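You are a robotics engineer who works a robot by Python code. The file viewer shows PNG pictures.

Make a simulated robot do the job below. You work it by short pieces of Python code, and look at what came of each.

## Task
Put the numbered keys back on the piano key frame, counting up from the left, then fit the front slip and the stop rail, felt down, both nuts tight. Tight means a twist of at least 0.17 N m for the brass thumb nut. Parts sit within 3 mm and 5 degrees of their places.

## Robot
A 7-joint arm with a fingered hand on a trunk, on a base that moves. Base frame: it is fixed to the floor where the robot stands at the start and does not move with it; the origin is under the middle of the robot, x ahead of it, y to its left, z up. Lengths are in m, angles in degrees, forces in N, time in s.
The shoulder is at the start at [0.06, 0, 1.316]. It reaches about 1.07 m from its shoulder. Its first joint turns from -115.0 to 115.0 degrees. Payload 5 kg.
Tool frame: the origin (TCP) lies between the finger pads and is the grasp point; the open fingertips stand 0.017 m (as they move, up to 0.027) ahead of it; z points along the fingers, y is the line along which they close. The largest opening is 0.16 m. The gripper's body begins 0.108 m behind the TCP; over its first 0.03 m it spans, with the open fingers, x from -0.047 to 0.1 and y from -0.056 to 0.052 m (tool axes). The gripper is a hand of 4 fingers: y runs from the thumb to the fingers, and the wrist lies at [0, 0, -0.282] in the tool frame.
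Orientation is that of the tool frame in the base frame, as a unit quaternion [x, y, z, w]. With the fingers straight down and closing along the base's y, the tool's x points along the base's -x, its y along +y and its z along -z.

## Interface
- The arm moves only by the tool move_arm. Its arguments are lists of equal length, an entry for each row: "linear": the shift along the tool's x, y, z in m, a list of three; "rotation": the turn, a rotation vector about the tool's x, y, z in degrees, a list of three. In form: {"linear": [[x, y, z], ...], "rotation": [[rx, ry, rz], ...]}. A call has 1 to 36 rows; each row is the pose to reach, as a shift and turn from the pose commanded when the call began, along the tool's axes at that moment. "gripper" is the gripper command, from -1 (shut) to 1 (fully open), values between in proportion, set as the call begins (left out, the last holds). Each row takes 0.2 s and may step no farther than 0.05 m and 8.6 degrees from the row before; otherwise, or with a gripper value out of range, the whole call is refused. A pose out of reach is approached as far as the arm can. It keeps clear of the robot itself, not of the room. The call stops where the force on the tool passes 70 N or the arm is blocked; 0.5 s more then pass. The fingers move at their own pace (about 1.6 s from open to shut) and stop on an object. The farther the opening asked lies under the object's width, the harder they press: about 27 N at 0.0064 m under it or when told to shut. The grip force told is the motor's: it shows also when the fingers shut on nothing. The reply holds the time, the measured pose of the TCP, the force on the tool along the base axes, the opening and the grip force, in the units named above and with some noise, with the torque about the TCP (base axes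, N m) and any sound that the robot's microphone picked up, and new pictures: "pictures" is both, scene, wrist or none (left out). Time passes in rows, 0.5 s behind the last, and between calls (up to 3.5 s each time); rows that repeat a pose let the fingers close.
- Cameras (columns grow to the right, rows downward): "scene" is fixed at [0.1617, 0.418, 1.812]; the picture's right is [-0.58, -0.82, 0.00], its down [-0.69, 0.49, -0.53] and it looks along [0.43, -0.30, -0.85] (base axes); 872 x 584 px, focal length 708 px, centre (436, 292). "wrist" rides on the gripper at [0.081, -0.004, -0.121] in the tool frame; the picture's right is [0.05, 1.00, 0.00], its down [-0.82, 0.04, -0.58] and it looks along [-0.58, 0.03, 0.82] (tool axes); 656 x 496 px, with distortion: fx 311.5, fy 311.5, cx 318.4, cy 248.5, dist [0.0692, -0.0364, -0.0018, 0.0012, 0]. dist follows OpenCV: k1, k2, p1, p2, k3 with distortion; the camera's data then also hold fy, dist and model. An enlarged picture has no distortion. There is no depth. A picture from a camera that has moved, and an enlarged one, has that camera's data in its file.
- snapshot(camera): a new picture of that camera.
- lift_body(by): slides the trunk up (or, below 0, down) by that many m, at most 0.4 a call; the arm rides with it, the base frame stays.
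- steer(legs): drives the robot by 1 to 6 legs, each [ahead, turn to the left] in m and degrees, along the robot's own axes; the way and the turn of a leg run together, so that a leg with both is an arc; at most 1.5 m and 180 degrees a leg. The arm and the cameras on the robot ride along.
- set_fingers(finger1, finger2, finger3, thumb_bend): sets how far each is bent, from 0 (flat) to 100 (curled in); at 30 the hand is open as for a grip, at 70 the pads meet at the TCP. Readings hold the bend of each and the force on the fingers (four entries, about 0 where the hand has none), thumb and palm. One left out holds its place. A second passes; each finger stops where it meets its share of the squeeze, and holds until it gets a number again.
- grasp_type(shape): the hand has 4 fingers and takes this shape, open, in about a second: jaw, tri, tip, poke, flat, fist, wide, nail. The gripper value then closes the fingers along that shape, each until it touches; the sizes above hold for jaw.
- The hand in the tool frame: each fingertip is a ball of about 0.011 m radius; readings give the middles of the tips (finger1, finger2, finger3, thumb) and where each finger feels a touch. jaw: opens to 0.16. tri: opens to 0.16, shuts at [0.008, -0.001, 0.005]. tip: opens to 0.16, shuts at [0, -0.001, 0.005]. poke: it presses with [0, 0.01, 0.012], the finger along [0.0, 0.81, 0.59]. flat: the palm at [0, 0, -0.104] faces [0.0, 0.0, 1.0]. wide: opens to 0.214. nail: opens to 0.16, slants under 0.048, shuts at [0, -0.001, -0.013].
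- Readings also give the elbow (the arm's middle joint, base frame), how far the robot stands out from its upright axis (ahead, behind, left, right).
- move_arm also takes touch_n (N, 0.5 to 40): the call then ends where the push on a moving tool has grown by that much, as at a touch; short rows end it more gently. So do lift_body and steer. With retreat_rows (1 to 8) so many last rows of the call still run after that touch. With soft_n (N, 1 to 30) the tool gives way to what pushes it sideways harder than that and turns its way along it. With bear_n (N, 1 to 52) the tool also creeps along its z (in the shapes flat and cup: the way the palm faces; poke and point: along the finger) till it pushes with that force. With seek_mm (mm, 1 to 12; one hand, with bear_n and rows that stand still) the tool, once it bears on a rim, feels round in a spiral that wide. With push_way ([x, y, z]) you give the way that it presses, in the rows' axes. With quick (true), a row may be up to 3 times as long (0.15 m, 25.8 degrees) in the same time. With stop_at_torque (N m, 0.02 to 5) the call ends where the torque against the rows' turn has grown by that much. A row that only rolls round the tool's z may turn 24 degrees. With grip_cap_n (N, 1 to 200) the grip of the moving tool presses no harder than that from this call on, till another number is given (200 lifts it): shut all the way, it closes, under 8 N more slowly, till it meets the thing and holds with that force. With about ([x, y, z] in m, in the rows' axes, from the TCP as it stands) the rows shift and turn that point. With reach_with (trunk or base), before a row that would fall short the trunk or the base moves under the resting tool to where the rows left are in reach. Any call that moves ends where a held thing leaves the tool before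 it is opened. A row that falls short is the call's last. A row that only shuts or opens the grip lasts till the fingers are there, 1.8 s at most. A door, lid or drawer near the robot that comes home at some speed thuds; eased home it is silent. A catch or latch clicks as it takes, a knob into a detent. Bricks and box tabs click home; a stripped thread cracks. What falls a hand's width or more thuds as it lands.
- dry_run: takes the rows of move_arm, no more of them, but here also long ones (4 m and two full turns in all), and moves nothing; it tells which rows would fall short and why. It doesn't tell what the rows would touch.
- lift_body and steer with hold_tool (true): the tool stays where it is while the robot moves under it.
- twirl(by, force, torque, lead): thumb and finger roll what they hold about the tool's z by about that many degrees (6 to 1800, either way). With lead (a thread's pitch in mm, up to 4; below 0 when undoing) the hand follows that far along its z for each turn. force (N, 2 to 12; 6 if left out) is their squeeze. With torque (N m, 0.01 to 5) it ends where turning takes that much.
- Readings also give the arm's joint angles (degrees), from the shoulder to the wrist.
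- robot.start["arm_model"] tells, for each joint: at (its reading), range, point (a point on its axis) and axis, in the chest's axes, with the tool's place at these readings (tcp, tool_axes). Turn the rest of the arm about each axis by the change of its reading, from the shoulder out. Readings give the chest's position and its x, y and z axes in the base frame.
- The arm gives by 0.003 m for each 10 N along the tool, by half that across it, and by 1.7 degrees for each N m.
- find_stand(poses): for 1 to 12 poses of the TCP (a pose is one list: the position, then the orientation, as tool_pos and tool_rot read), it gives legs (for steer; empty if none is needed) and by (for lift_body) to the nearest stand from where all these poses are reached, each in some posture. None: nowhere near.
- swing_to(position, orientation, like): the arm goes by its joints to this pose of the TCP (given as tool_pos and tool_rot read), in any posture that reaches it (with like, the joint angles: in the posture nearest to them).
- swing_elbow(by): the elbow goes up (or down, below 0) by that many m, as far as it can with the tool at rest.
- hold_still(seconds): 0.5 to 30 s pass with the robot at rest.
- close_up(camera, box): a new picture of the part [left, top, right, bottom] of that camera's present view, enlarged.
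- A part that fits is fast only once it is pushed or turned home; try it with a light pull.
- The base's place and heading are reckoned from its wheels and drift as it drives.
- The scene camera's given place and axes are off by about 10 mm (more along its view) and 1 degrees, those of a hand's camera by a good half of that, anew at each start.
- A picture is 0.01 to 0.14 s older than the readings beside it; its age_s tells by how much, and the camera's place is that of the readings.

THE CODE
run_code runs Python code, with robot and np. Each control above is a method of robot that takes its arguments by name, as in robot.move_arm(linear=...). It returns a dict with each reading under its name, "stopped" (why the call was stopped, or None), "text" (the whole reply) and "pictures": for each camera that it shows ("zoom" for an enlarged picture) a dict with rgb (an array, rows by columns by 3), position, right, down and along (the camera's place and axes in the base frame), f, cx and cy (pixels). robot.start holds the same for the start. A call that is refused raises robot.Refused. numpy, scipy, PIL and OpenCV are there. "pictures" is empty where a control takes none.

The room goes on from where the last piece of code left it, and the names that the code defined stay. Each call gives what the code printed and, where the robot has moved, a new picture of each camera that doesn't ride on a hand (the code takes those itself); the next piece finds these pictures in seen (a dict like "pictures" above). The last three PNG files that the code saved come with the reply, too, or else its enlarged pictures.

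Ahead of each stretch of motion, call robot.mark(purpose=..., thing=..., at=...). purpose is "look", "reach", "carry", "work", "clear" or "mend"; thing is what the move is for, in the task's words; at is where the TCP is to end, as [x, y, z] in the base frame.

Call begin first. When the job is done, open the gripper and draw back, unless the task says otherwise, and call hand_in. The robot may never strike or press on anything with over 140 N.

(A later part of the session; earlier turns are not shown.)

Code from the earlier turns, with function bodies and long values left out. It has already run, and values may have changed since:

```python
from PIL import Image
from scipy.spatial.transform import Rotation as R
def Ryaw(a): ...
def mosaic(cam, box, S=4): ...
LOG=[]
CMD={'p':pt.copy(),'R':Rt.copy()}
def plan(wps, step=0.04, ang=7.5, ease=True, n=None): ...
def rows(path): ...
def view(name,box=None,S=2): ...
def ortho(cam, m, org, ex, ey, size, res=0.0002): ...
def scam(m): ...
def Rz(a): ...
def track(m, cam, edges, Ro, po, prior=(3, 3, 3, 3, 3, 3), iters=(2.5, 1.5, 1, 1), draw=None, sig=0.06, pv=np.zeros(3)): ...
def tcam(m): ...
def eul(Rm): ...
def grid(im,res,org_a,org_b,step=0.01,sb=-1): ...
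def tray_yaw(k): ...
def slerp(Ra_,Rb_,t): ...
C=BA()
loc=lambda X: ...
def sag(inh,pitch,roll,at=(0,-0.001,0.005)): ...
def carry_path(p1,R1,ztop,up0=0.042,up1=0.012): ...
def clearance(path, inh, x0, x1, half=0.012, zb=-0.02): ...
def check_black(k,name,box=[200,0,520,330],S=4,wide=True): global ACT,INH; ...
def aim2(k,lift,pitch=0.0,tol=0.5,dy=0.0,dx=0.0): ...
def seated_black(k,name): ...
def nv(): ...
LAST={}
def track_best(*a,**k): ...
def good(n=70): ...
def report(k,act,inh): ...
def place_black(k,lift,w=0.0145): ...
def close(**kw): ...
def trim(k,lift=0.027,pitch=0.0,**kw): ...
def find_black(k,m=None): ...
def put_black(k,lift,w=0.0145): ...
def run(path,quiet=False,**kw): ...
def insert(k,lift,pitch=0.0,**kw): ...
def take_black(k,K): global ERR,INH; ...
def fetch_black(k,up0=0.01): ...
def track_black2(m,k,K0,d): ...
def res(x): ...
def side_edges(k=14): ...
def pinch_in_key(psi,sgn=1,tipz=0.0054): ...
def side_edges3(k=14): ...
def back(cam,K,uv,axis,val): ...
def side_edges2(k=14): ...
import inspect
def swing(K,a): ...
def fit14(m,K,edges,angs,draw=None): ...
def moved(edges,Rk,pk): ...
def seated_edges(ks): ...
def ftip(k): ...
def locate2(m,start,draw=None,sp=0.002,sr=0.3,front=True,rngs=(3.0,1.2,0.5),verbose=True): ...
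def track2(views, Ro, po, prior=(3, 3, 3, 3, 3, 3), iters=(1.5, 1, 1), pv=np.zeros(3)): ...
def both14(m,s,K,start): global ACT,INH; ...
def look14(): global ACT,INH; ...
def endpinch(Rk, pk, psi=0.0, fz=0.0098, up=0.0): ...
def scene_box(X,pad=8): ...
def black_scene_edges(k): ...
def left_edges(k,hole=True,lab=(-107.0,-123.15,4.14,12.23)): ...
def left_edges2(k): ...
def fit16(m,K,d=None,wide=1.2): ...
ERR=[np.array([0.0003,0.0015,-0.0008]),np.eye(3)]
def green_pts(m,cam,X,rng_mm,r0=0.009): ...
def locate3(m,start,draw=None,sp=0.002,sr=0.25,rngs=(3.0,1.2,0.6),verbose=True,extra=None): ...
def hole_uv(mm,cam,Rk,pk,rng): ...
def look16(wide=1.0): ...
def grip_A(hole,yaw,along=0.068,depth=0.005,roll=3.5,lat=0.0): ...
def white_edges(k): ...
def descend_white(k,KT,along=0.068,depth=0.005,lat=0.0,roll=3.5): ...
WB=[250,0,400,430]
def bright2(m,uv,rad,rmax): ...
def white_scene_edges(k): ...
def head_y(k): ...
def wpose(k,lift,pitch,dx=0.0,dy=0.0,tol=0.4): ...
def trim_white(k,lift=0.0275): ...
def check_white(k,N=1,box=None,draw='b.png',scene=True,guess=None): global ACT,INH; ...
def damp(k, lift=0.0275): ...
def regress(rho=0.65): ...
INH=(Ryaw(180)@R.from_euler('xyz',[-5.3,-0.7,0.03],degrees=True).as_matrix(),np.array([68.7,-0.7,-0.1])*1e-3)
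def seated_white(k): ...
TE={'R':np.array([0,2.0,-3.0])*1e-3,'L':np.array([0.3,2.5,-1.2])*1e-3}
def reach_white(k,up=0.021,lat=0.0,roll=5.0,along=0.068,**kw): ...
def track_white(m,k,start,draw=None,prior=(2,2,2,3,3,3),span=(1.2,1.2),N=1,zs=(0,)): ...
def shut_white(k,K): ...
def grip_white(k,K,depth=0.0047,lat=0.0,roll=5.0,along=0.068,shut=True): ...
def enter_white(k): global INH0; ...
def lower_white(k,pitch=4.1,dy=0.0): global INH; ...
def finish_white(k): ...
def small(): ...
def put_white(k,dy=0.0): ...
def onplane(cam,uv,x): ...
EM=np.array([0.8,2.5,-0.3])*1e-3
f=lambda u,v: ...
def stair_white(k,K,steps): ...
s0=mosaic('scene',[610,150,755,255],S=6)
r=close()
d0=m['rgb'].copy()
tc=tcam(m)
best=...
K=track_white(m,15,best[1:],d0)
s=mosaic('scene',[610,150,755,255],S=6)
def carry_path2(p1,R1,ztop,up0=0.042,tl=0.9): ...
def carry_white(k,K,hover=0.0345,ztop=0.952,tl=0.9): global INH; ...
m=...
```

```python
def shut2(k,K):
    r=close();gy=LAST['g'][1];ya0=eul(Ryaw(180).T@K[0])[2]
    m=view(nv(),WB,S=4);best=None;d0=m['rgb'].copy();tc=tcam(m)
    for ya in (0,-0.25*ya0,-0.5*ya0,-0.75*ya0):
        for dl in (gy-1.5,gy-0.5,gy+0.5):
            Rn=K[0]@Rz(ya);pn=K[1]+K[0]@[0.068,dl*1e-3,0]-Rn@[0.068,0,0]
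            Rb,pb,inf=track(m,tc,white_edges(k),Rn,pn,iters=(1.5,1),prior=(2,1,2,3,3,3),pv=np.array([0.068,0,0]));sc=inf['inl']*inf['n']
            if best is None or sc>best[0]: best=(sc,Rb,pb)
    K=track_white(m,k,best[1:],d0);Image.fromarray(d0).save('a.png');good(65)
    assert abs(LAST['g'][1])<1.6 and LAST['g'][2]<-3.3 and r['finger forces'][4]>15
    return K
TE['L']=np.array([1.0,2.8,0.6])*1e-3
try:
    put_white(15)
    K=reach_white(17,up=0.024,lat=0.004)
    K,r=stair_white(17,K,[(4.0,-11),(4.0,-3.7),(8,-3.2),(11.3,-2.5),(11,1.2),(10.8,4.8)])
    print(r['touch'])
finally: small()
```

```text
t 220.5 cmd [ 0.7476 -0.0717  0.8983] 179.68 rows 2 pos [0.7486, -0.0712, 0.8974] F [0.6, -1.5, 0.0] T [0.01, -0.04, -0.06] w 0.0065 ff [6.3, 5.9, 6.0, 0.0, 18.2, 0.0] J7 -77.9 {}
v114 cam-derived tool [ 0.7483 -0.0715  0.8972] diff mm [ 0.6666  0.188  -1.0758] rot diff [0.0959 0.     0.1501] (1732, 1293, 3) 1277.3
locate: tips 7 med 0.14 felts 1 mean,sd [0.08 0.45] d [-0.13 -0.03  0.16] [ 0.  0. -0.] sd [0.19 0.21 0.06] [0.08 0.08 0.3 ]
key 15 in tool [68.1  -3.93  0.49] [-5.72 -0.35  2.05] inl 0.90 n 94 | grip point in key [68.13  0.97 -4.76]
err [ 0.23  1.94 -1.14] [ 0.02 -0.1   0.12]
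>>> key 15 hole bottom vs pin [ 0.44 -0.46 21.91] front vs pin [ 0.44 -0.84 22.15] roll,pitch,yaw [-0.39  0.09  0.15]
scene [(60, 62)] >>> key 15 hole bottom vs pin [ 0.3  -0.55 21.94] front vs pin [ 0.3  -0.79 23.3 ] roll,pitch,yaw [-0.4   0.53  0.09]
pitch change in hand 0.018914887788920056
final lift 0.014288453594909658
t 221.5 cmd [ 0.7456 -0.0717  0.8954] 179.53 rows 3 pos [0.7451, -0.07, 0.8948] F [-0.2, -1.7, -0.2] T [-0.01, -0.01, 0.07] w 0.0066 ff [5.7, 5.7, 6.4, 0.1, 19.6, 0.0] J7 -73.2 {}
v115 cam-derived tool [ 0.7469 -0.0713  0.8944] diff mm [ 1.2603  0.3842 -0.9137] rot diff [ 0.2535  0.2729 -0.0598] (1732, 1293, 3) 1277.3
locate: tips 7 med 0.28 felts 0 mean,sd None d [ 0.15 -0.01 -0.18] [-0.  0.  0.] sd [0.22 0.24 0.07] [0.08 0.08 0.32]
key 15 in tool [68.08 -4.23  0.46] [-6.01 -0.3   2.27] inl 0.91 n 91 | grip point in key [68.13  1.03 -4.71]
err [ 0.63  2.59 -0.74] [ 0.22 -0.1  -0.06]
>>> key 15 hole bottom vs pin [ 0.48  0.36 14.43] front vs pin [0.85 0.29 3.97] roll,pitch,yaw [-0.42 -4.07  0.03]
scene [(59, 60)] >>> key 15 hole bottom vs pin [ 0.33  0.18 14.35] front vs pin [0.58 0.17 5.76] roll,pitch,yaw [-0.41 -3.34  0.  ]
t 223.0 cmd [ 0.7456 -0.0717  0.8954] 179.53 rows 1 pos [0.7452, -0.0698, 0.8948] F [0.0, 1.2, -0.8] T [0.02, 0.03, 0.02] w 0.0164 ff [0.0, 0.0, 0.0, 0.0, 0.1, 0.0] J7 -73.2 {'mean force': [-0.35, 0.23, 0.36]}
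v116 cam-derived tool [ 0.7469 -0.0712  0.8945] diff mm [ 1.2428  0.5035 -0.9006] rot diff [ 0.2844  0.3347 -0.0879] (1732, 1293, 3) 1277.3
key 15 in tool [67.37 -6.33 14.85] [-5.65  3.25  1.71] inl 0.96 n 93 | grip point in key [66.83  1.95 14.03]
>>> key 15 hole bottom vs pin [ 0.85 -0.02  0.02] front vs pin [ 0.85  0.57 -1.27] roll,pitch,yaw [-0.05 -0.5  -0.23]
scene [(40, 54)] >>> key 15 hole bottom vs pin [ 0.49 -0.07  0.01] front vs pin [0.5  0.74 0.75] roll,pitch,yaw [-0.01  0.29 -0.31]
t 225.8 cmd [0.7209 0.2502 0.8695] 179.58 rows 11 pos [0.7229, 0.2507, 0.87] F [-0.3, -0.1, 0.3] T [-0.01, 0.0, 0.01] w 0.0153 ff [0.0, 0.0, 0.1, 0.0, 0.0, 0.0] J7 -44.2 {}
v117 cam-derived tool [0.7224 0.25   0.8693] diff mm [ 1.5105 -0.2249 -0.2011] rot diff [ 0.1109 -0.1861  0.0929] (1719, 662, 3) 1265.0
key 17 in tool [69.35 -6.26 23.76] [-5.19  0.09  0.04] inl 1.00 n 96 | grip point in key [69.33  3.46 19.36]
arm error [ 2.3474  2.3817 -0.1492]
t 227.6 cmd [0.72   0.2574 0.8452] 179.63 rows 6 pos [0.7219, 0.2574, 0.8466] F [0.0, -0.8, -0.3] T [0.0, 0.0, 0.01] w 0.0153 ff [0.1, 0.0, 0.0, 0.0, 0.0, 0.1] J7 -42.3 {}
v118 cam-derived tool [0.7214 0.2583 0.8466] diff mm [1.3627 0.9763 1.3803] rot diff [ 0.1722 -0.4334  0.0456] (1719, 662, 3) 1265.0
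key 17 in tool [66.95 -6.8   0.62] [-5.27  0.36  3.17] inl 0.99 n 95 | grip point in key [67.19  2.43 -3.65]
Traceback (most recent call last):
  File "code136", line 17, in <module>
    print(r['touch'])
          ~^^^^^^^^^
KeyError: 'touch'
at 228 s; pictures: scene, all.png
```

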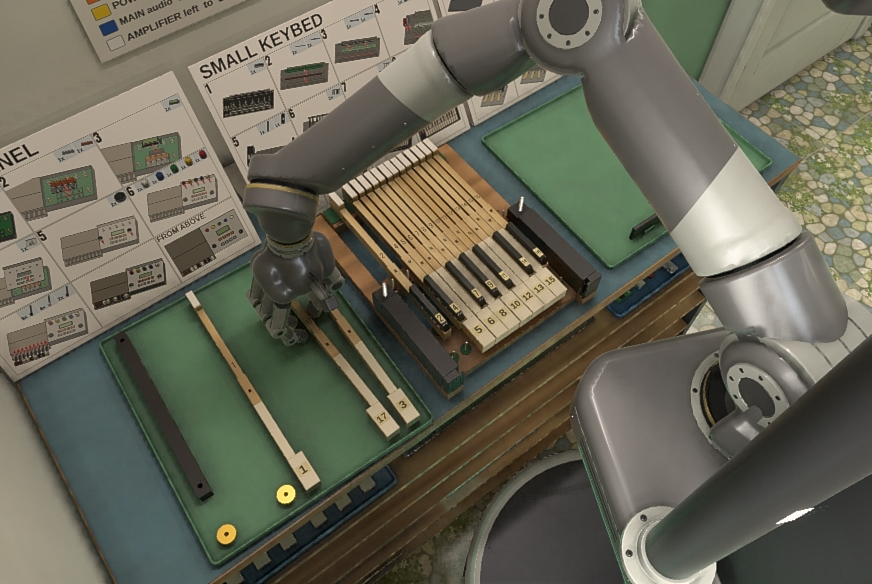

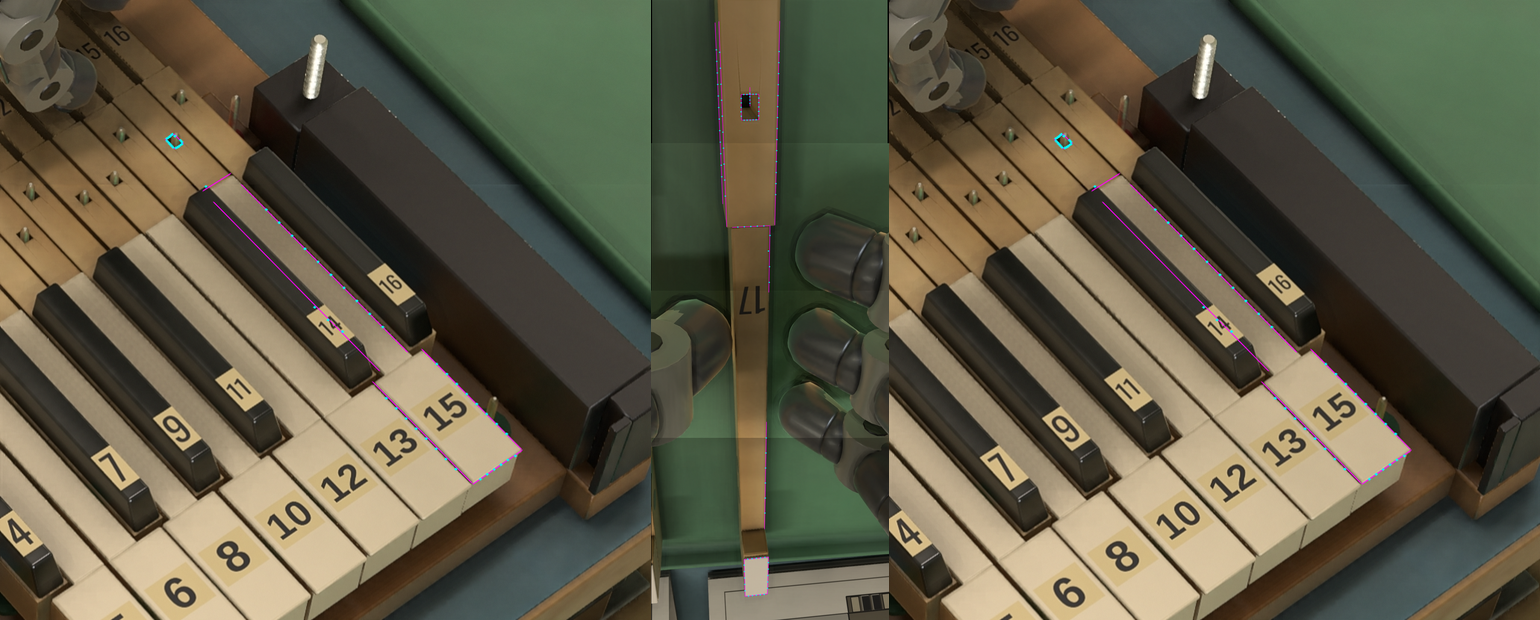

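```python
try:
    K=shut2(17,K);m,d=carry_white(17,K,tl=0.88)
finally: small()
```

```text
t 228.7 cmd [0.72   0.2574 0.8452] 179.63 rows 2 pos [0.722, 0.2576, 0.8465] F [0.7, 0.9, -0.4] T [-0.03, -0.04, -0.02] w 0.0046 ff [5.0, 5.9, 5.1, 0.0, 16.0, 0.1] J7 -42.3 {'mean force': [0.15, 0.07, 0.27]}
v119 cam-derived tool [0.7216 0.2585 0.8466] diff mm [1.5287 1.1208 1.3505] rot diff [ 0.1643 -0.414   0.0183] (1719, 662, 3) 1265.0
key 17 in tool [67.02 -3.94  0.66] [-6.09  0.24  2.46] inl 0.96 n 94 | grip point in key [67.1   0.47 -3.93]
stud gap 6.6 mm, board gap 39 mm
Traceback (most recent call last):
  File "code137", line 2, in <module>
    K=shut2(17,K);m,d=carry_white(17,K,tl=0.88)
                      ~~~~~~~~~~~^^^^^^^^^^^^^^
  File "code135", line 12, in carry_white
    path=[(CMD['p']+[0,0,0.007],CMD['R'])]+carry_path2(ph,Rh,ztop,tl=tl);assert clearance(path,INH,-0.173,0.196,0.012)>0.009
                                                                                ^^^^^^^^^^^^^^^^^^^^^^^^^^^^^^^^^^^^^^^^^^^^
AssertionError
at 229 s; pictures: scene, all.png
```

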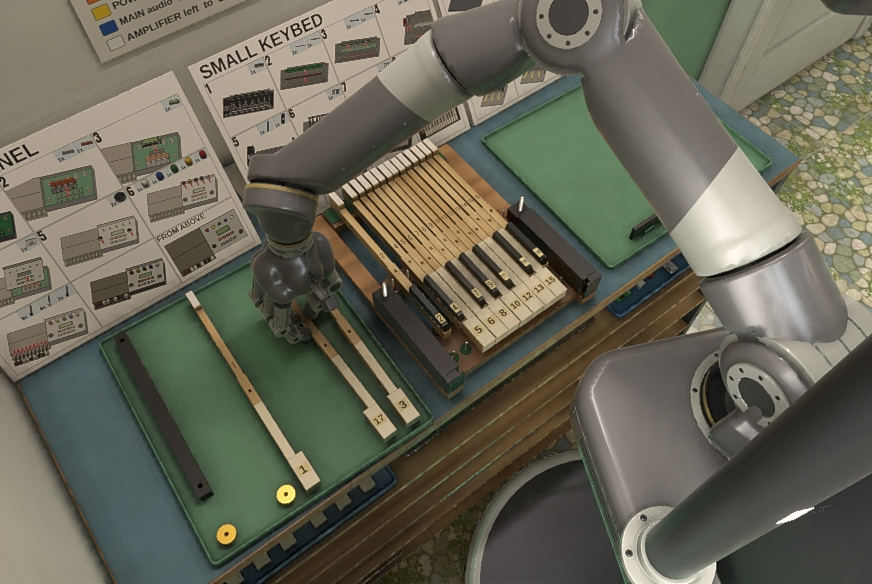

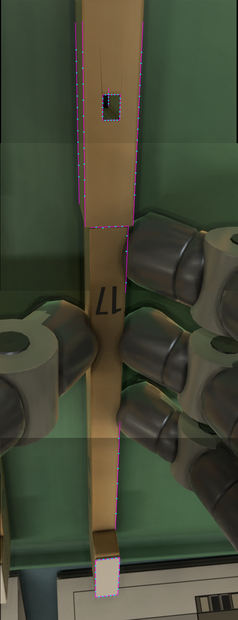

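```python
exec(inspect.getsource(carry_white).replace('0.196,0.012)','0.196,0.0075)'))
try:
    m,d=carry_white(17,K,tl=0.88)
finally: small()
```

```text
stud gap 11.1 mm, board gap 39 mm
t 232.0 cmd [ 0.7463 -0.1009  0.9111] 179.18 rows 14 pos [0.7476, -0.0994, 0.9108] F [-0.7, -0.8, -0.7] T [-0.04, -0.04, 0.02] w 0.0045 ff [6.1, 7.2, 5.9, 0.1, 19.3, 0.1] J7 -81.7 {}
v120 cam-derived tool [ 0.7467 -0.0986  0.9105] diff mm [ 0.4567  2.3184 -0.6182] rot diff [ 0.1454 -0.0341  0.0853] (1732, 1293, 3) 1277.3
locate: tips 5 med 0.15 felts 0 mean,sd None d [-0.07 -0.02  0.1 ] [-0.   -0.01 -0.  ] sd [0.24 0.24 0.1 ] [0.17 0.16 0.5 ]
key 17 in tool [66.9  -3.62  0.8 ] [-6.21 -0.02  2.28] inl 0.92 n 95 | grip point in key [66.95  0.39 -4.1 ]
err [ 0.63  3.35 -0.51] [ 0.18 -0.07  0.1 ]
>>> key 17 hole bottom vs pin [-0.14  0.98 34.69] front vs pin [-0.13  1.25 34.87] roll,pitch,yaw [-0.59  0.09 -0.11]
scene [(62, 62)] >>> key 17 hole bottom vs pin [-0.2   0.87 34.75] front vs pin [-0.18  1.22 36.24] roll,pitch,yaw [-0.6   0.6  -0.14]
at 232 s; pictures: scene, all.png
```

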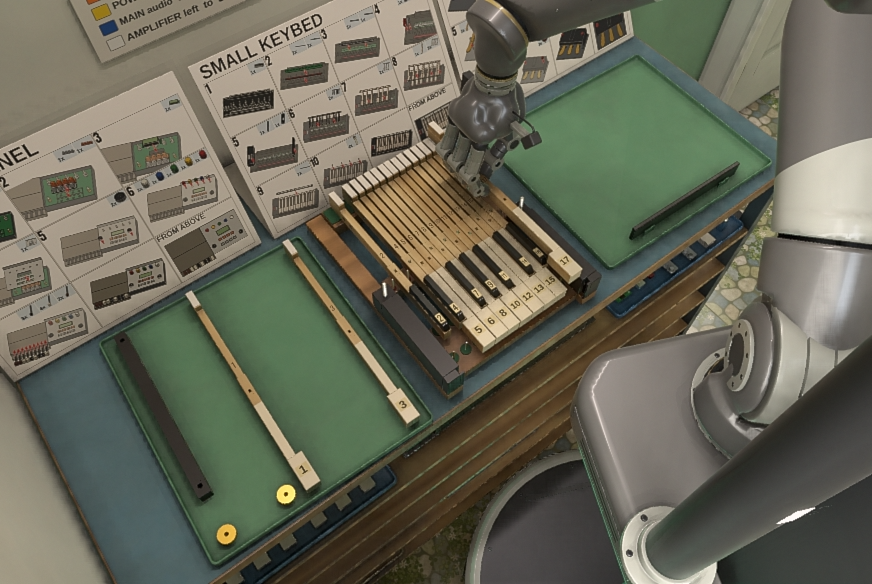

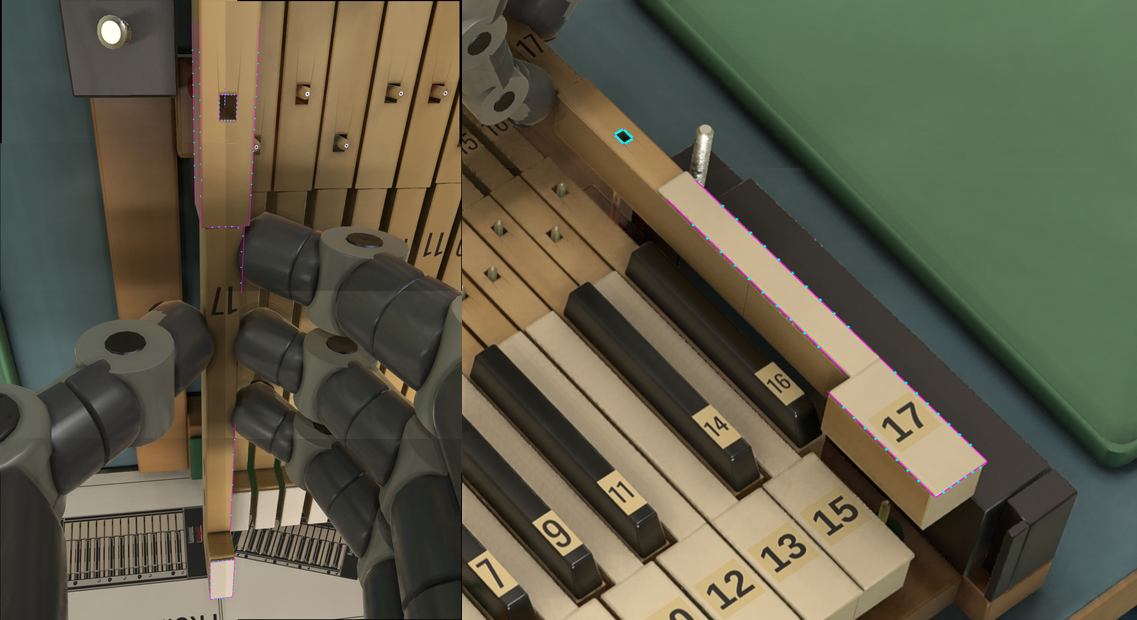

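```python
try:
    put_white(17)
finally: small()
s=mosaic('scene',[270,230,440,440],S=6);sc_=scam(s)
im=ortho(sc_,s,[0.62,0.26,0.8345],[1,0,0],[0,-1,0],(0.24,0.09),res=0.00025)
Image.fromarray(grid(im,0.00025,0.62,0.26)).save('rail.png');print(C['X'][('hole',3)],C['X'][('hole',1)])
```

```text
t 232.7 cmd [ 0.7463 -0.1016  0.8988] 179.29 rows 2 pos [0.7481, -0.0998, 0.8995] F [0.5, -0.6, -0.9] T [-0.01, -0.03, 0.0] w 0.0045 ff [6.1, 7.2, 5.9, 0.0, 19.3, 0.0] J7 -80.3 {}
v121 cam-derived tool [ 0.7476 -0.0996  0.8983] diff mm [ 1.3187  2.0093 -0.4594] rot diff [ 0.2619 -0.2744 -0.0057] (1732, 1293, 3) 1277.3
locate: tips 5 med 0.25 felts 0 mean,sd None d [-0.   -0.01 -0.1 ] [ 0.    0.   -0.02] sd [0.23 0.24 0.09] [0.1  0.16 0.49]
key 17 in tool [66.91 -3.62  0.68] [-6.22  0.02  2.29] inl 0.88 n 94 | grip point in key [66.97  0.4  -4.18]
err [ 1.28  3.   -0.67] [ 0.17 -0.07  0.  ]
>>> key 17 hole bottom vs pin [ 0.47 -0.07 22.29] front vs pin [ 0.48  0.17 22.58] roll,pitch,yaw [-0.42  0.13 -0.09]
scene [(62, 62)] >>> key 17 hole bottom vs pin [ 0.18  0.04 22.31] front vs pin [ 0.2   0.57 23.21] roll,pitch,yaw [-0.43  0.36 -0.2 ]
pitch change in hand 0.0339300281554313
final lift 0.013753184705386652
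t 233.7 cmd [ 0.7446 -0.1014  0.895 ] 179.36 rows 3 pos [0.7444, -0.1004, 0.8953] F [1.7, 0.4, 0.0] T [-0.02, -0.08, -0.04] w 0.0045 ff [6.4, 7.0, 6.2, 0.0, 19.4, 0.0] J7 -75.8 {}
v122 cam-derived tool [ 0.7449 -0.1003  0.8941] diff mm [ 0.3589  1.0597 -0.9547] rot diff [ 0.1835 -0.0352 -0.0616] (1732, 1293, 3) 1277.3
locate: tips 4 med 0.16 felts 0 mean,sd None d [-0.02 -0.02 -0.03] [-0.   -0.    0.02] sd [0.24 0.24 0.1 ] [0.11 0.15 0.44]
key 17 in tool [66.87 -3.56  0.58] [-6.13  0.08  2.23] inl 0.95 n 94 | grip point in key [66.93  0.41 -4.21]
err [ 0.51  2.72 -0.3 ] [ 0.14 -0.08  0.01]
>>> key 17 hole bottom vs pin [-0.31 -0.02 14.19] front vs pin [0.06 0.18 3.83] roll,pitch,yaw [-0.33 -4.02 -0.08]
scene [(58, 58)] >>> key 17 hole bottom vs pin [-0.5  -0.17 14.16] front vs pin [-0.2   0.24  4.89] roll,pitch,yaw [-0.33 -3.59 -0.16]
t 234.9 cmd [ 0.7446 -0.1014  0.895 ] 179.36 rows 1 pos [0.744, -0.1004, 0.8952] F [0.8, -0.6, 0.4] T [-0.04, 0.0, 0.02] w 0.0172 ff [0.0, 0.0, 0.1, 0.0, 0.0, 0.0] J7 -75.9 {'mean force': [0.62, 0.28, 0.19]}
v123 cam-derived tool [ 0.7458 -0.0992  0.8937] diff mm [ 1.2468  2.1632 -1.3744] rot diff [ 0.184   0.1707 -0.0604] (1732, 1293, 3) 1277.3
key 17 in tool [65.08 -4.66 14.36] [-5.86  4.3   2.18] inl 0.90 n 79 | grip point in key [64.28 -0.28 14.37]
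>>> key 17 hole bottom vs pin [0.38 0.27 0.62] front vs pin [ 0.36 -0.34  0.99] roll,pitch,yaw [-0.13  0.15  0.24]
scene [(49, 50)] >>> key 17 hole bottom vs pin [0.39 0.28 0.  ] front vs pin [0.38 0.01 0.55] roll,pitch,yaw [-0.    0.21  0.1 ]
[0.6537 0.2149 0.8452] [0.6544 0.3852 0.8452]
at 235 s; pictures: scene, all.png, rail.png
```

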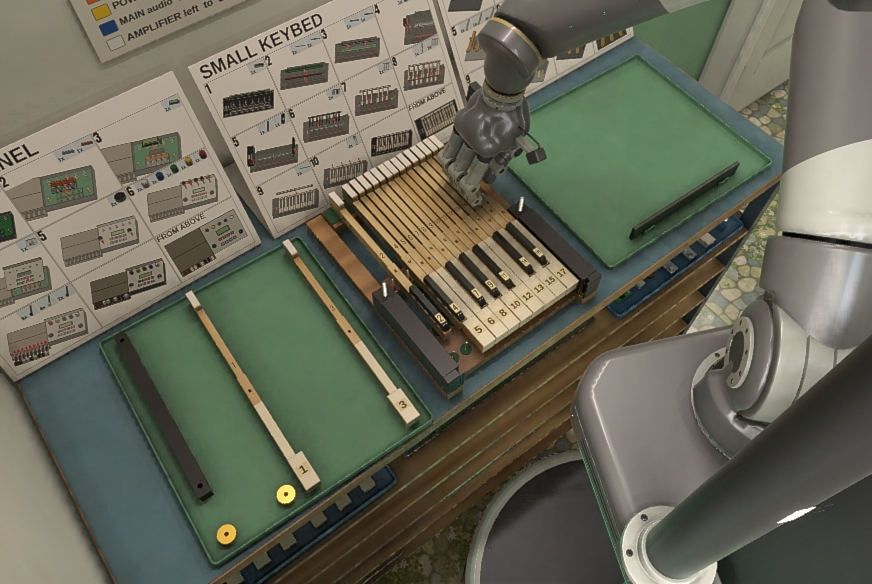

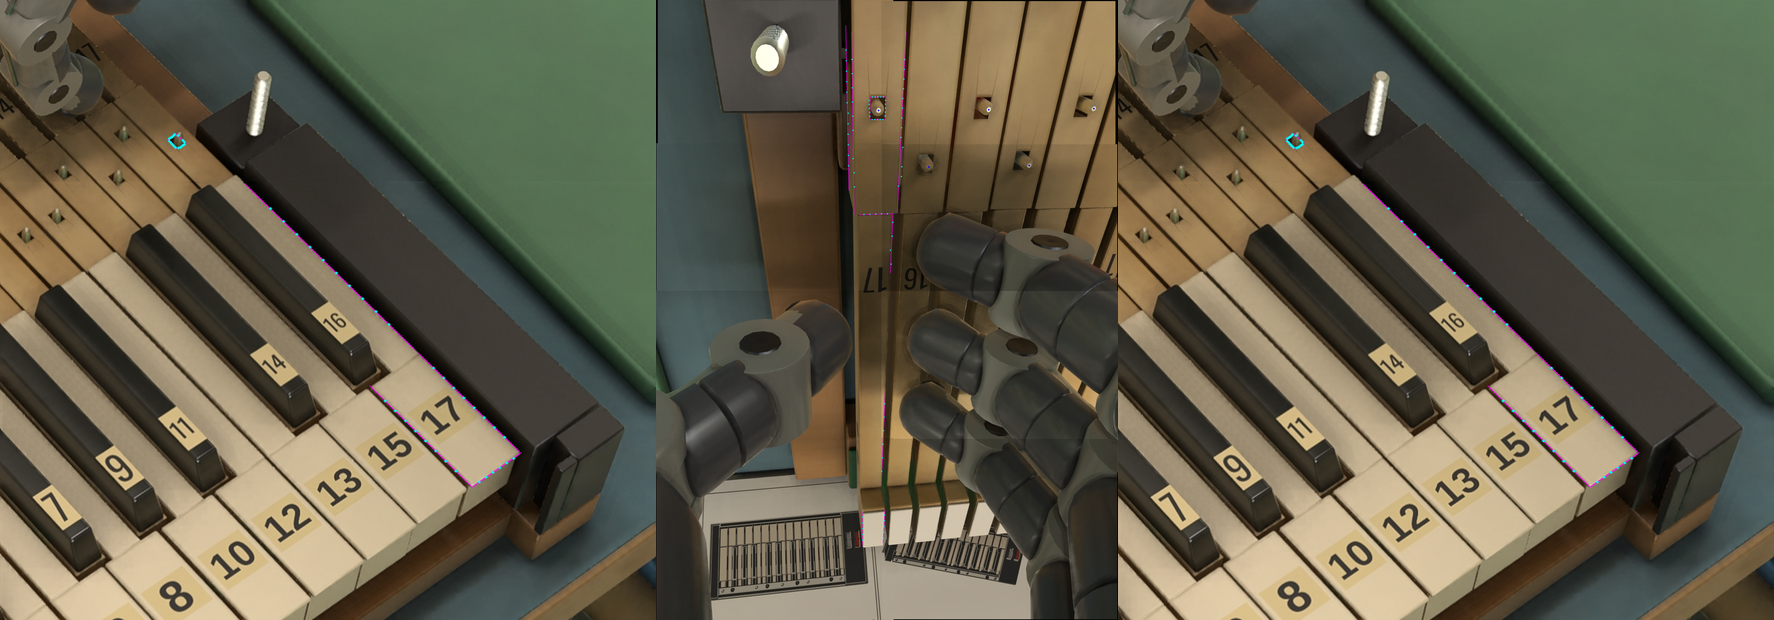

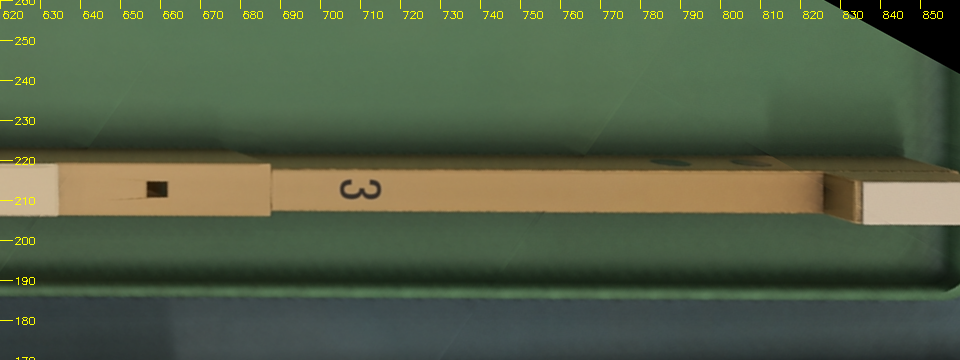

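```python
TE['L']=np.array([1.4,2.4,0.8])*1e-3
try:
    K=reach_white(3,up=0.022,lat=0.003)
    K,r=stair_white(3,K,[(3.0,-8),(3.2,-1),(5,2),(6.2,5.1)])
    print(r.get('touch'));assert r['stopped'] is None and LAST['g'][2]<-3.2
    K=shut2(3,K);m,d=carry_white(3,K,tl=0.85)
finally: small()
```

```text
t 237.6 cmd [0.7203 0.2156 0.8673] 179.58 rows 11 pos [0.719, 0.217, 0.8684] F [0.7, 0.3, -0.2] T [-0.01, -0.06, -0.02] w 0.0177 ff [0.0, 0.0, 0.1, 0.0, 0.0, 0.1] J7 -44.6 {}
v124 cam-derived tool [0.721  0.2172 0.8663] diff mm [ 0.7606  1.5818 -1.0295] rot diff [ 0.0968 -0.2388 -0.1983] (1719, 662, 3) 1265.0
key 3 in tool [67.07 -6.95 20.99] [-5.    0.06  0.34] inl 1.00 n 94 | grip point in key [67.09  4.12 16.58]
arm error [ 0.4781  3.9364 -0.6483]
t 239.1 cmd [0.7209 0.2182 0.8452] 179.93 rows 4 pos [0.7212, 0.2208, 0.8449] F [0.3, 0.2, 0.2] T [-0.02, 0.05, -0.01] w 0.0178 ff [0.0, 0.0, 0.1, 0.0, 0.2, 0.0] J7 -43.8 {}
v125 cam-derived tool [0.7219 0.2199 0.8456] diff mm [1.0452 1.7086 0.4231] rot diff [ 0.0663 -0.2394  0.021 ] (1719, 662, 3) 1265.0
key 3 in tool [68.02 -5.12 -0.17] [-5.11  0.17  1.26] inl 0.99 n 95 | grip point in key [68.11  3.06 -4.61]
None
t 240.4 cmd [0.7209 0.2182 0.8452] 179.93 rows 2 pos [0.7212, 0.2207, 0.8448] F [0.0, 0.3, 0.0] T [0.01, -0.01, 0.03] w 0.0051 ff [6.5, 5.8, 6.6, 0.0, 18.7, 0.0] J7 -43.8 {'mean force': [0.15, 0.07, 0.3]}
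v126 cam-derived tool [0.7219 0.2198 0.8454] diff mm [1.0737 1.5976 0.2413] rot diff [ 0.0782 -0.2501 -0.0043] (1719, 662, 3) 1265.0
key 3 in tool [68.01 -2.58 -0.02] [-5.62  0.13  0.94] inl 0.97 n 94 | grip point in key [68.03  0.93 -4.7 ]
stud gap 20.1 mm, board gap 40 mm
t 242.7 cmd [0.7416 0.0932 0.9103] -179.29 rows 9 pos [0.7434, 0.0929, 0.9098] F [-0.5, 0.0, -1.7] T [0.0, -0.02, 0.01] w 0.0052 ff [7.0, 5.4, 6.8, 0.1, 19.6, 0.1] J7 -61.1 {}
v127 cam-derived tool [0.7427 0.094  0.9095] diff mm [ 1.1792  0.8398 -0.8266] rot diff [ 0.1004 -0.24   -0.2819] (1732, 1293, 3) 1277.3
locate: tips 6 med 0.19 felts 1 mean,sd [-0.21  0.23] d [-0.04 -0.08 -0.26] [-0.    0.01  0.  ] sd [0.19 0.21 0.06] [0.12 0.12 0.27]
key 3 in tool [67.91 -3.08 -0.22] [-5.82 -0.13  1.29] inl 0.83 n 88 | grip point in key [67.93  1.08 -5.19]
err [ 1.28  1.55 -0.71] [ 0.21 -0.13 -0.26]
>>> key 3 hole bottom vs pin [ 0.44 -1.28 34.69] front vs pin [ 0.44 -1.43 34.65] roll,pitch,yaw [-0.61 -0.01  0.06]
scene [(62, 62)] >>> key 3 hole bottom vs pin [ 0.37 -1.52 34.59] front vs pin [ 0.38 -1.73 36.74] roll,pitch,yaw [-0.6   0.83  0.08]
at 243 s; pictures: scene, all.png
```

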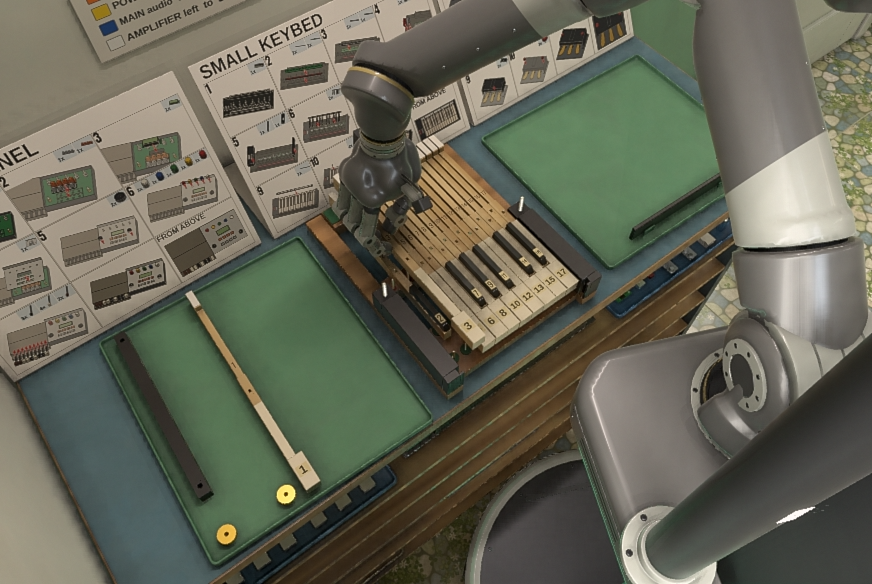

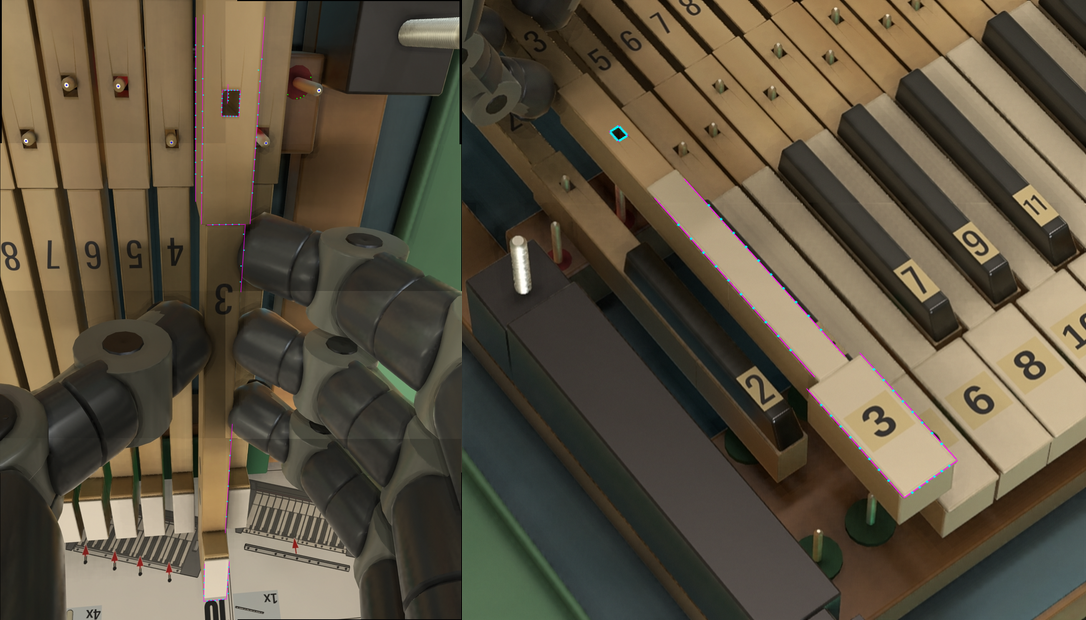

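```python
try:
    put_white(3,dy=0.0002)
    K=reach_white(1);K=grip_white(1,K);m,d=carry_white(1,K,tl=0.93)
finally: small()
```

```text
t 243.4 cmd [0.7412 0.094  0.8978] -179.46 rows 2 pos [0.7425, 0.0939, 0.8975] F [-0.9, 0.8, -1.3] T [0.0, -0.02, 0.02] w 0.0052 ff [7.1, 5.5, 6.9, 0.0, 19.5, 0.0] J7 -60.6 {}
v128 cam-derived tool [0.7411 0.0934 0.8975] diff mm [-0.0044 -0.5677 -0.3285] rot diff [0.118  0.0159 0.0223] (1732, 1293, 3) 1277.3
locate: tips 6 med 0.10 felts 1 mean,sd [0.09 0.32] d [-0.03  0.1   0.05] [-0.  0.  0.] sd [0.19 0.21 0.06] [0.08 0.08 0.27]
key 3 in tool [67.91 -3.08 -0.32] [-5.79  0.31  1.3 ] inl 0.91 n 94 | grip point in key [67.97  1.03 -4.77]
err [ 0.74  2.19 -0.49] [ 0.17 -0.01 -0.12]
>>> key 3 hole bottom vs pin [-0.69  0.3  22.73] front vs pin [-0.68  0.06 24.38] roll,pitch,yaw [-0.39  0.64  0.09]
scene [(62, 62)] >>> key 3 hole bottom vs pin [-0.67  0.11 22.64] front vs pin [-0.64 -0.14 25.78] roll,pitch,yaw [-0.39  1.22  0.1 ]
pitch change in hand 0.4402954990214284
final lift 0.014769656511297835
t 244.5 cmd [0.7403 0.0937 0.8949] -179.57 rows 3 pos [0.7414, 0.0939, 0.8944] F [-0.4, 0.1, -0.3] T [0.0, -0.04, -0.03] w 0.0052 ff [7.3, 5.6, 6.7, 0.0, 19.5, 0.0] J7 -54.3 {}
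v129 cam-derived tool [0.7417 0.094  0.8951] diff mm [1.4077 0.3155 0.1389] rot diff [ 0.2806 -0.2331  0.0058] (1732, 1293, 3) 1277.3
locate: tips 6 med 0.48 felts 0 mean,sd None d [ 0.06 -0.04  0.05] [-0.   -0.    0.01] sd [0.24 0.25 0.09] [0.08 0.1  0.34]
key 3 in tool [67.93 -3.05 -0.55] [-5.9   0.38  1.27] inl 0.93 n 94 | grip point in key [68.    1.05 -4.91]
err [ 0.73  2.   -0.11] [ 0.22 -0.06  0.  ]
>>> key 3 hole bottom vs pin [ 0.02 -0.18 15.36] front vs pin [ 0.31 -0.35  6.05] roll,pitch,yaw [-0.42 -3.62  0.07]
scene [(60, 62)] >>> key 3 hole bottom vs pin [ 0.01 -0.37 15.19] front vs pin [ 0.26 -0.66  6.72] roll,pitch,yaw [-0.41 -3.29  0.11]
t 245.7 cmd [0.7403 0.0937 0.8949] -179.57 rows 1 pos [0.7416, 0.0942, 0.8945] F [-0.6, 0.4, 0.0] T [-0.01, -0.03, 0.02] w 0.0172 ff [0.0, 0.0, 0.0, 0.0, 0.0, 0.0] J7 -54.4 {'mean force': [-0.25, -0.04, 0.14]}
v130 cam-derived tool [0.7419 0.0943 0.8951] diff mm [1.6631 0.595  0.2229] rot diff [ 0.2757 -0.1596 -0.0012] (1732, 1293, 3) 1277.3
key 3 in tool [67.13 -4.41 15.63] [-5.69  3.79  0.87] inl 0.81 n 89 | grip point in key [66.32  0.87 15.3 ]
>>> key 3 hole bottom vs pin [ 0.91  0.3  -0.43] front vs pin [ 0.91  0.35 -1.03] roll,pitch,yaw [-0.19 -0.23 -0.02]
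scene [(47, 51)] >>> key 3 hole bottom vs pin [ 0.62  0.33 -0.01] front vs pin [0.62 0.25 0.74] roll,pitch,yaw [0.01 0.29 0.03]
t 248.2 cmd [0.721  0.3829 0.8664] 179.58 rows 10 pos [0.7221, 0.3833, 0.8676] F [-0.3, -0.6, 0.0] T [-0.01, 0.03, -0.02] w 0.0158 ff [0.1, 0.0, 0.0, 0.0, 0.0, 0.0] J7 -43.0 {}
v131 cam-derived tool [0.7199 0.383  0.867 ] diff mm [-1.0594  0.0708  0.6916] rot diff [0.0355 0.0123 0.1151] (1719, 662, 3) 1265.0
key 1 in tool [66.58 -3.59 21.54] [-5.13 -0.06  0.33] inl 1.00 n 95 | grip point in key [66.61  0.72 16.7 ]
arm error [-0.0118  3.5413  0.5999]
shift [  0.775   -0.2474 -21.59  ]
t 249.4 cmd [0.7218 0.3827 0.8448] 179.9 rows 3 pos [0.723, 0.384, 0.8452] F [0.5, -0.6, -1.1] T [0.0, 0.04, -0.03] w 0.0158 ff [0.0, 0.0, 0.0, 0.0, 0.0, 0.1] J7 -42.5 {}
v132 cam-derived tool [0.7219 0.3838 0.8454] diff mm [0.1012 1.0999 0.6617] rot diff [ 0.0656 -0.1093 -0.1217] (1719, 662, 3) 1265.0
key 1 in tool [67.95 -2.15  0.67] [-5.19 -0.11  0.25] inl 0.99 n 95 | grip point in key [67.95  1.24 -4.27]
t 250.8 cmd [0.7218 0.3827 0.8448] 179.9 rows 2 pos [0.7231, 0.3838, 0.8454] F [0.0, 0.2, 0.6] T [0.02, -0.01, -0.03] w 0.0058 ff [6.5, 5.6, 7.0, 0.0, 19.1, 0.0] J7 -42.4 {'mean force': [0.0, -0.03, 0.07]}
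v133 cam-derived tool [0.7219 0.3836 0.8455] diff mm [0.1332 0.8888 0.7501] rot diff [ 0.079  -0.1692 -0.1492] (1719, 662, 3) 1265.0
key 1 in tool [68.12 -0.56  0.29] [-5.96 -0.2   0.06] inl 0.98 n 94 | grip point in key [68.11 -0.01 -4.87]
stud gap 10.7 mm, board gap 39 mm
STOPPED stopped in row 6: the held thing left the tool; the commanded pose is now the measured one
t 252.3 cmd [0.7249 0.3392 0.9394] -179.84 rows 12 pos [0.7274, 0.3402, 0.9389] F [0.5, -0.2, -0.3] T [0.02, -0.04, -0.01] w 0.0002 ff [0.1, 0.0, 0.0, 0.0, 0.1, 0.1] J7 -47.4 {'stopped in row 6': 'the held thing left the tool; the commanded pose is now the measured one'}
v134 cam-derived tool [0.7261 0.3393 0.9408] diff mm [1.1625 0.1165 1.4284] rot diff [ 0.4602 -0.4397 -0.058 ] (1732, 1293, 3) 1277.3
locate: tips 0 med 9.00 felts 0 mean,sd None d [0. 0. 0.] [0. 0. 0.] sd [0.25 0.25 0.25] [2. 2. 2.]
Traceback (most recent call last):
  File "code141", line 3, in <module>
    K=reach_white(1);K=grip_white(1,K);m,d=carry_white(1,K,tl=0.93)
                                           ~~~~~~~~~~~^^^^^^^^^^^^^
  File "code112", line 19, in check_white
    ACT=locate3(m,(best[1][0],st[1]),draw=d,rngs=(1.5,0.8));assert m['loc']['tips']>=4 and m['loc']['tipmed']<1.2
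                                                                   ^^^^^^^^^^^^^^^^^^^^^^^^^^^^^^^^^^^^^^^^^^^^^^
AssertionError
at 252 s; pictures: scene, all.png
```

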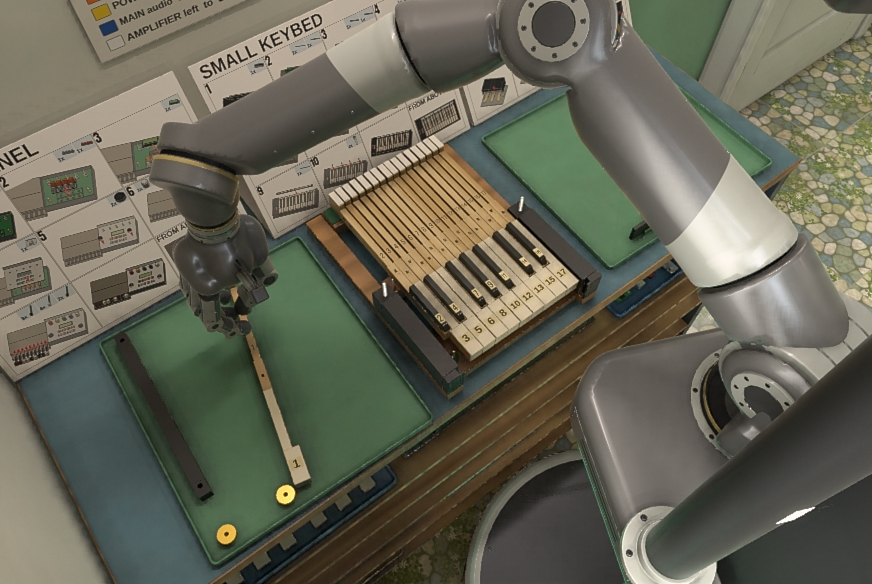

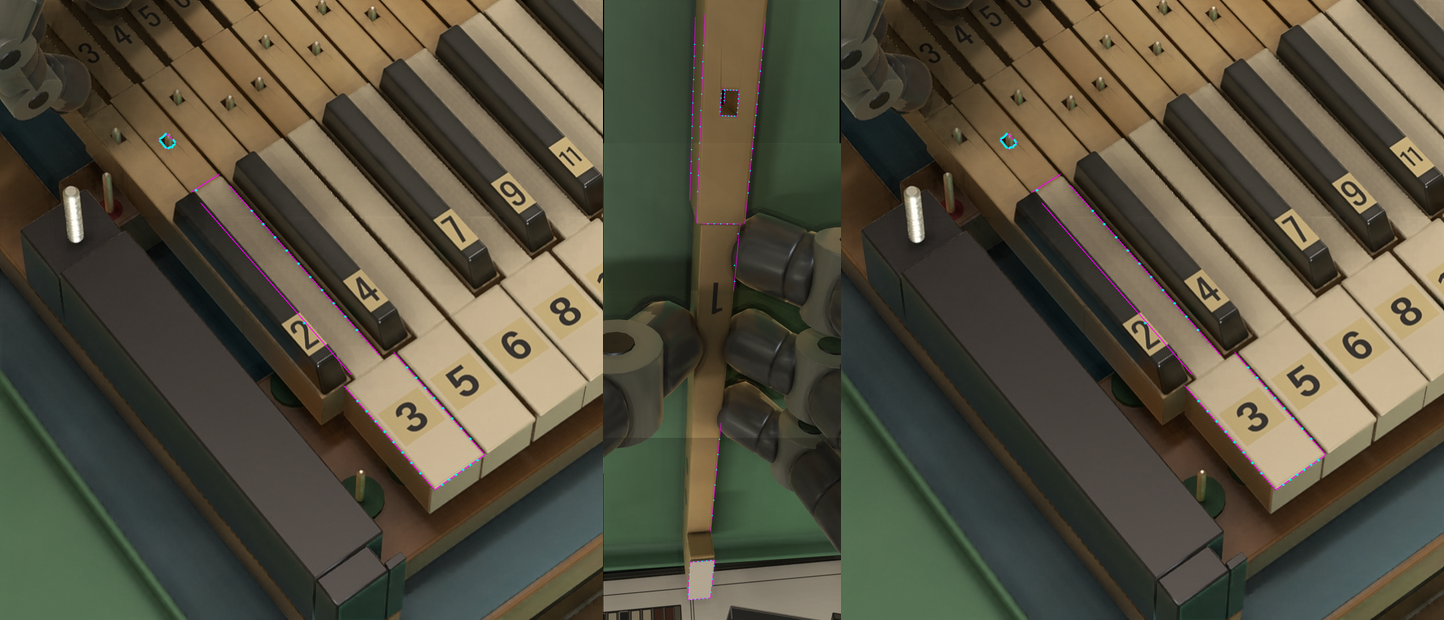

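```python
print(LOG[-1][2])
s=mosaic('scene',[180,270,345,540],S=6);Image.fromarray(s['rgb']).save('b.png');S1=s
m=view(nv(),[130,0,530,430],S=3);Image.fromarray(m['rgb']).save('a.png')
```

```text
{'stopped': 'stopped in row 6: the held thing left the tool; the commanded pose is now the measured one', 'text': "time_s: 252.3\ntool_pos: [0.7274, 0.3402, 0.9389]\ntool_rot: [-0.001, 0.999, 0.048, 0.003]\ncontact_force: [0.5, -0.2, -0.3]\nwrist_torque: [0.02, -0.04, -0.01]\ngrip_width: 0.0002\ngripper_force: 10.5\nshape: jaw\nbend: [71.0, 69.0, 71.0, 70.0]\nfinger forces: [0.1, 0.0, 0.0, 0.0, 0.1, 0.1]\nfingertips: [[0.0294, 0.0069, 0.0056], [-0.0001, 0.0108, 0.007], [-0.0305, 0.0075, 0.0061], [0.0001, -0.009, 0.0039]]\njoint angles: [-27.2, 56.8, 49.2, 82.0, -61.4, 67.3, -47.4]\nelbow: [0.5335, 0.007, 1.3782]\njoints allow a turn about the tool's z of: [310.0, -130.0]\ntrunk travel left (down, up): [-0.798, 0.192]\nrobot x, y, heading: [0.1428, -0.0255, -22.8]\nstands out: [0.47, 0.302, 0.631, 0.345]\nchest position: [0.1443, -0.0272, 1.1887]\nchest axes: [[0.9239, -0.3826, -0.0003], [0.3826, 0.9239, 0.0], [0.0003, -0.0001, 1.0]]\nstopped in row 6: the held thing left the tool; the commanded pose is now the measured one", 'time_s': 252.3, 'tool_pos': [0.7274, 0.3402, 0.9389], 'tool_rot': [-0.001, 0.999, 0.048, 0.003], 'contact_force': [0.5, -0.2, -0.3], 'wrist_torque': [0.02, -0.04, -0.01], 'grip_width': 0.0002, 'gripper_force': 10.5, 'shape': 'jaw', 'bend': [71.0, 69.0, 71.0, 70.0], 'finger forces': [0.1, 0.0, 0.0, 0.0, 0.1, 0.1], 'fingertips': [[0.0294, 0.0069, 0.0056], [-0.0001, 0.0108, 0.007], [-0.0305, 0.0075, 0.0061], [0.0001, -0.009, 0.0039]], 'joint angles': [-27.2, 56.8, 49.2, 82.0, -61.4, 67.3, -47.4], 'elbow': [0.5335, 0.007, 1.3782], "joints allow a turn about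 the tool's z of": [310.0, -130.0], 'trunk travel left (down, up)': [-0.798, 0.192], 'robot x, y, heading': [0.1428, -0.0255, -22.8], 'stands out': [0.47, 0.302, 0.631, 0.345], 'chest position': [0.1443, -0.0272, 1.1887], 'chest axes': [[0.9239, -0.3826, -0.0003], [0.3826, 0.9239, 0.0], [0.0003, -0.0001, 1.0]], 'stopped in row 6': 'the held thing left the tool; the commanded pose is now the measured one'}
v135 cam-derived tool [0.727  0.3407 0.9378] diff mm [ 2.0889  1.4536 -1.5917] rot diff [ 0.5681 -0.4055 -0.0504] (1307, 1212, 3) 963.7
at 252 s; pictures: b.png, a.png
```

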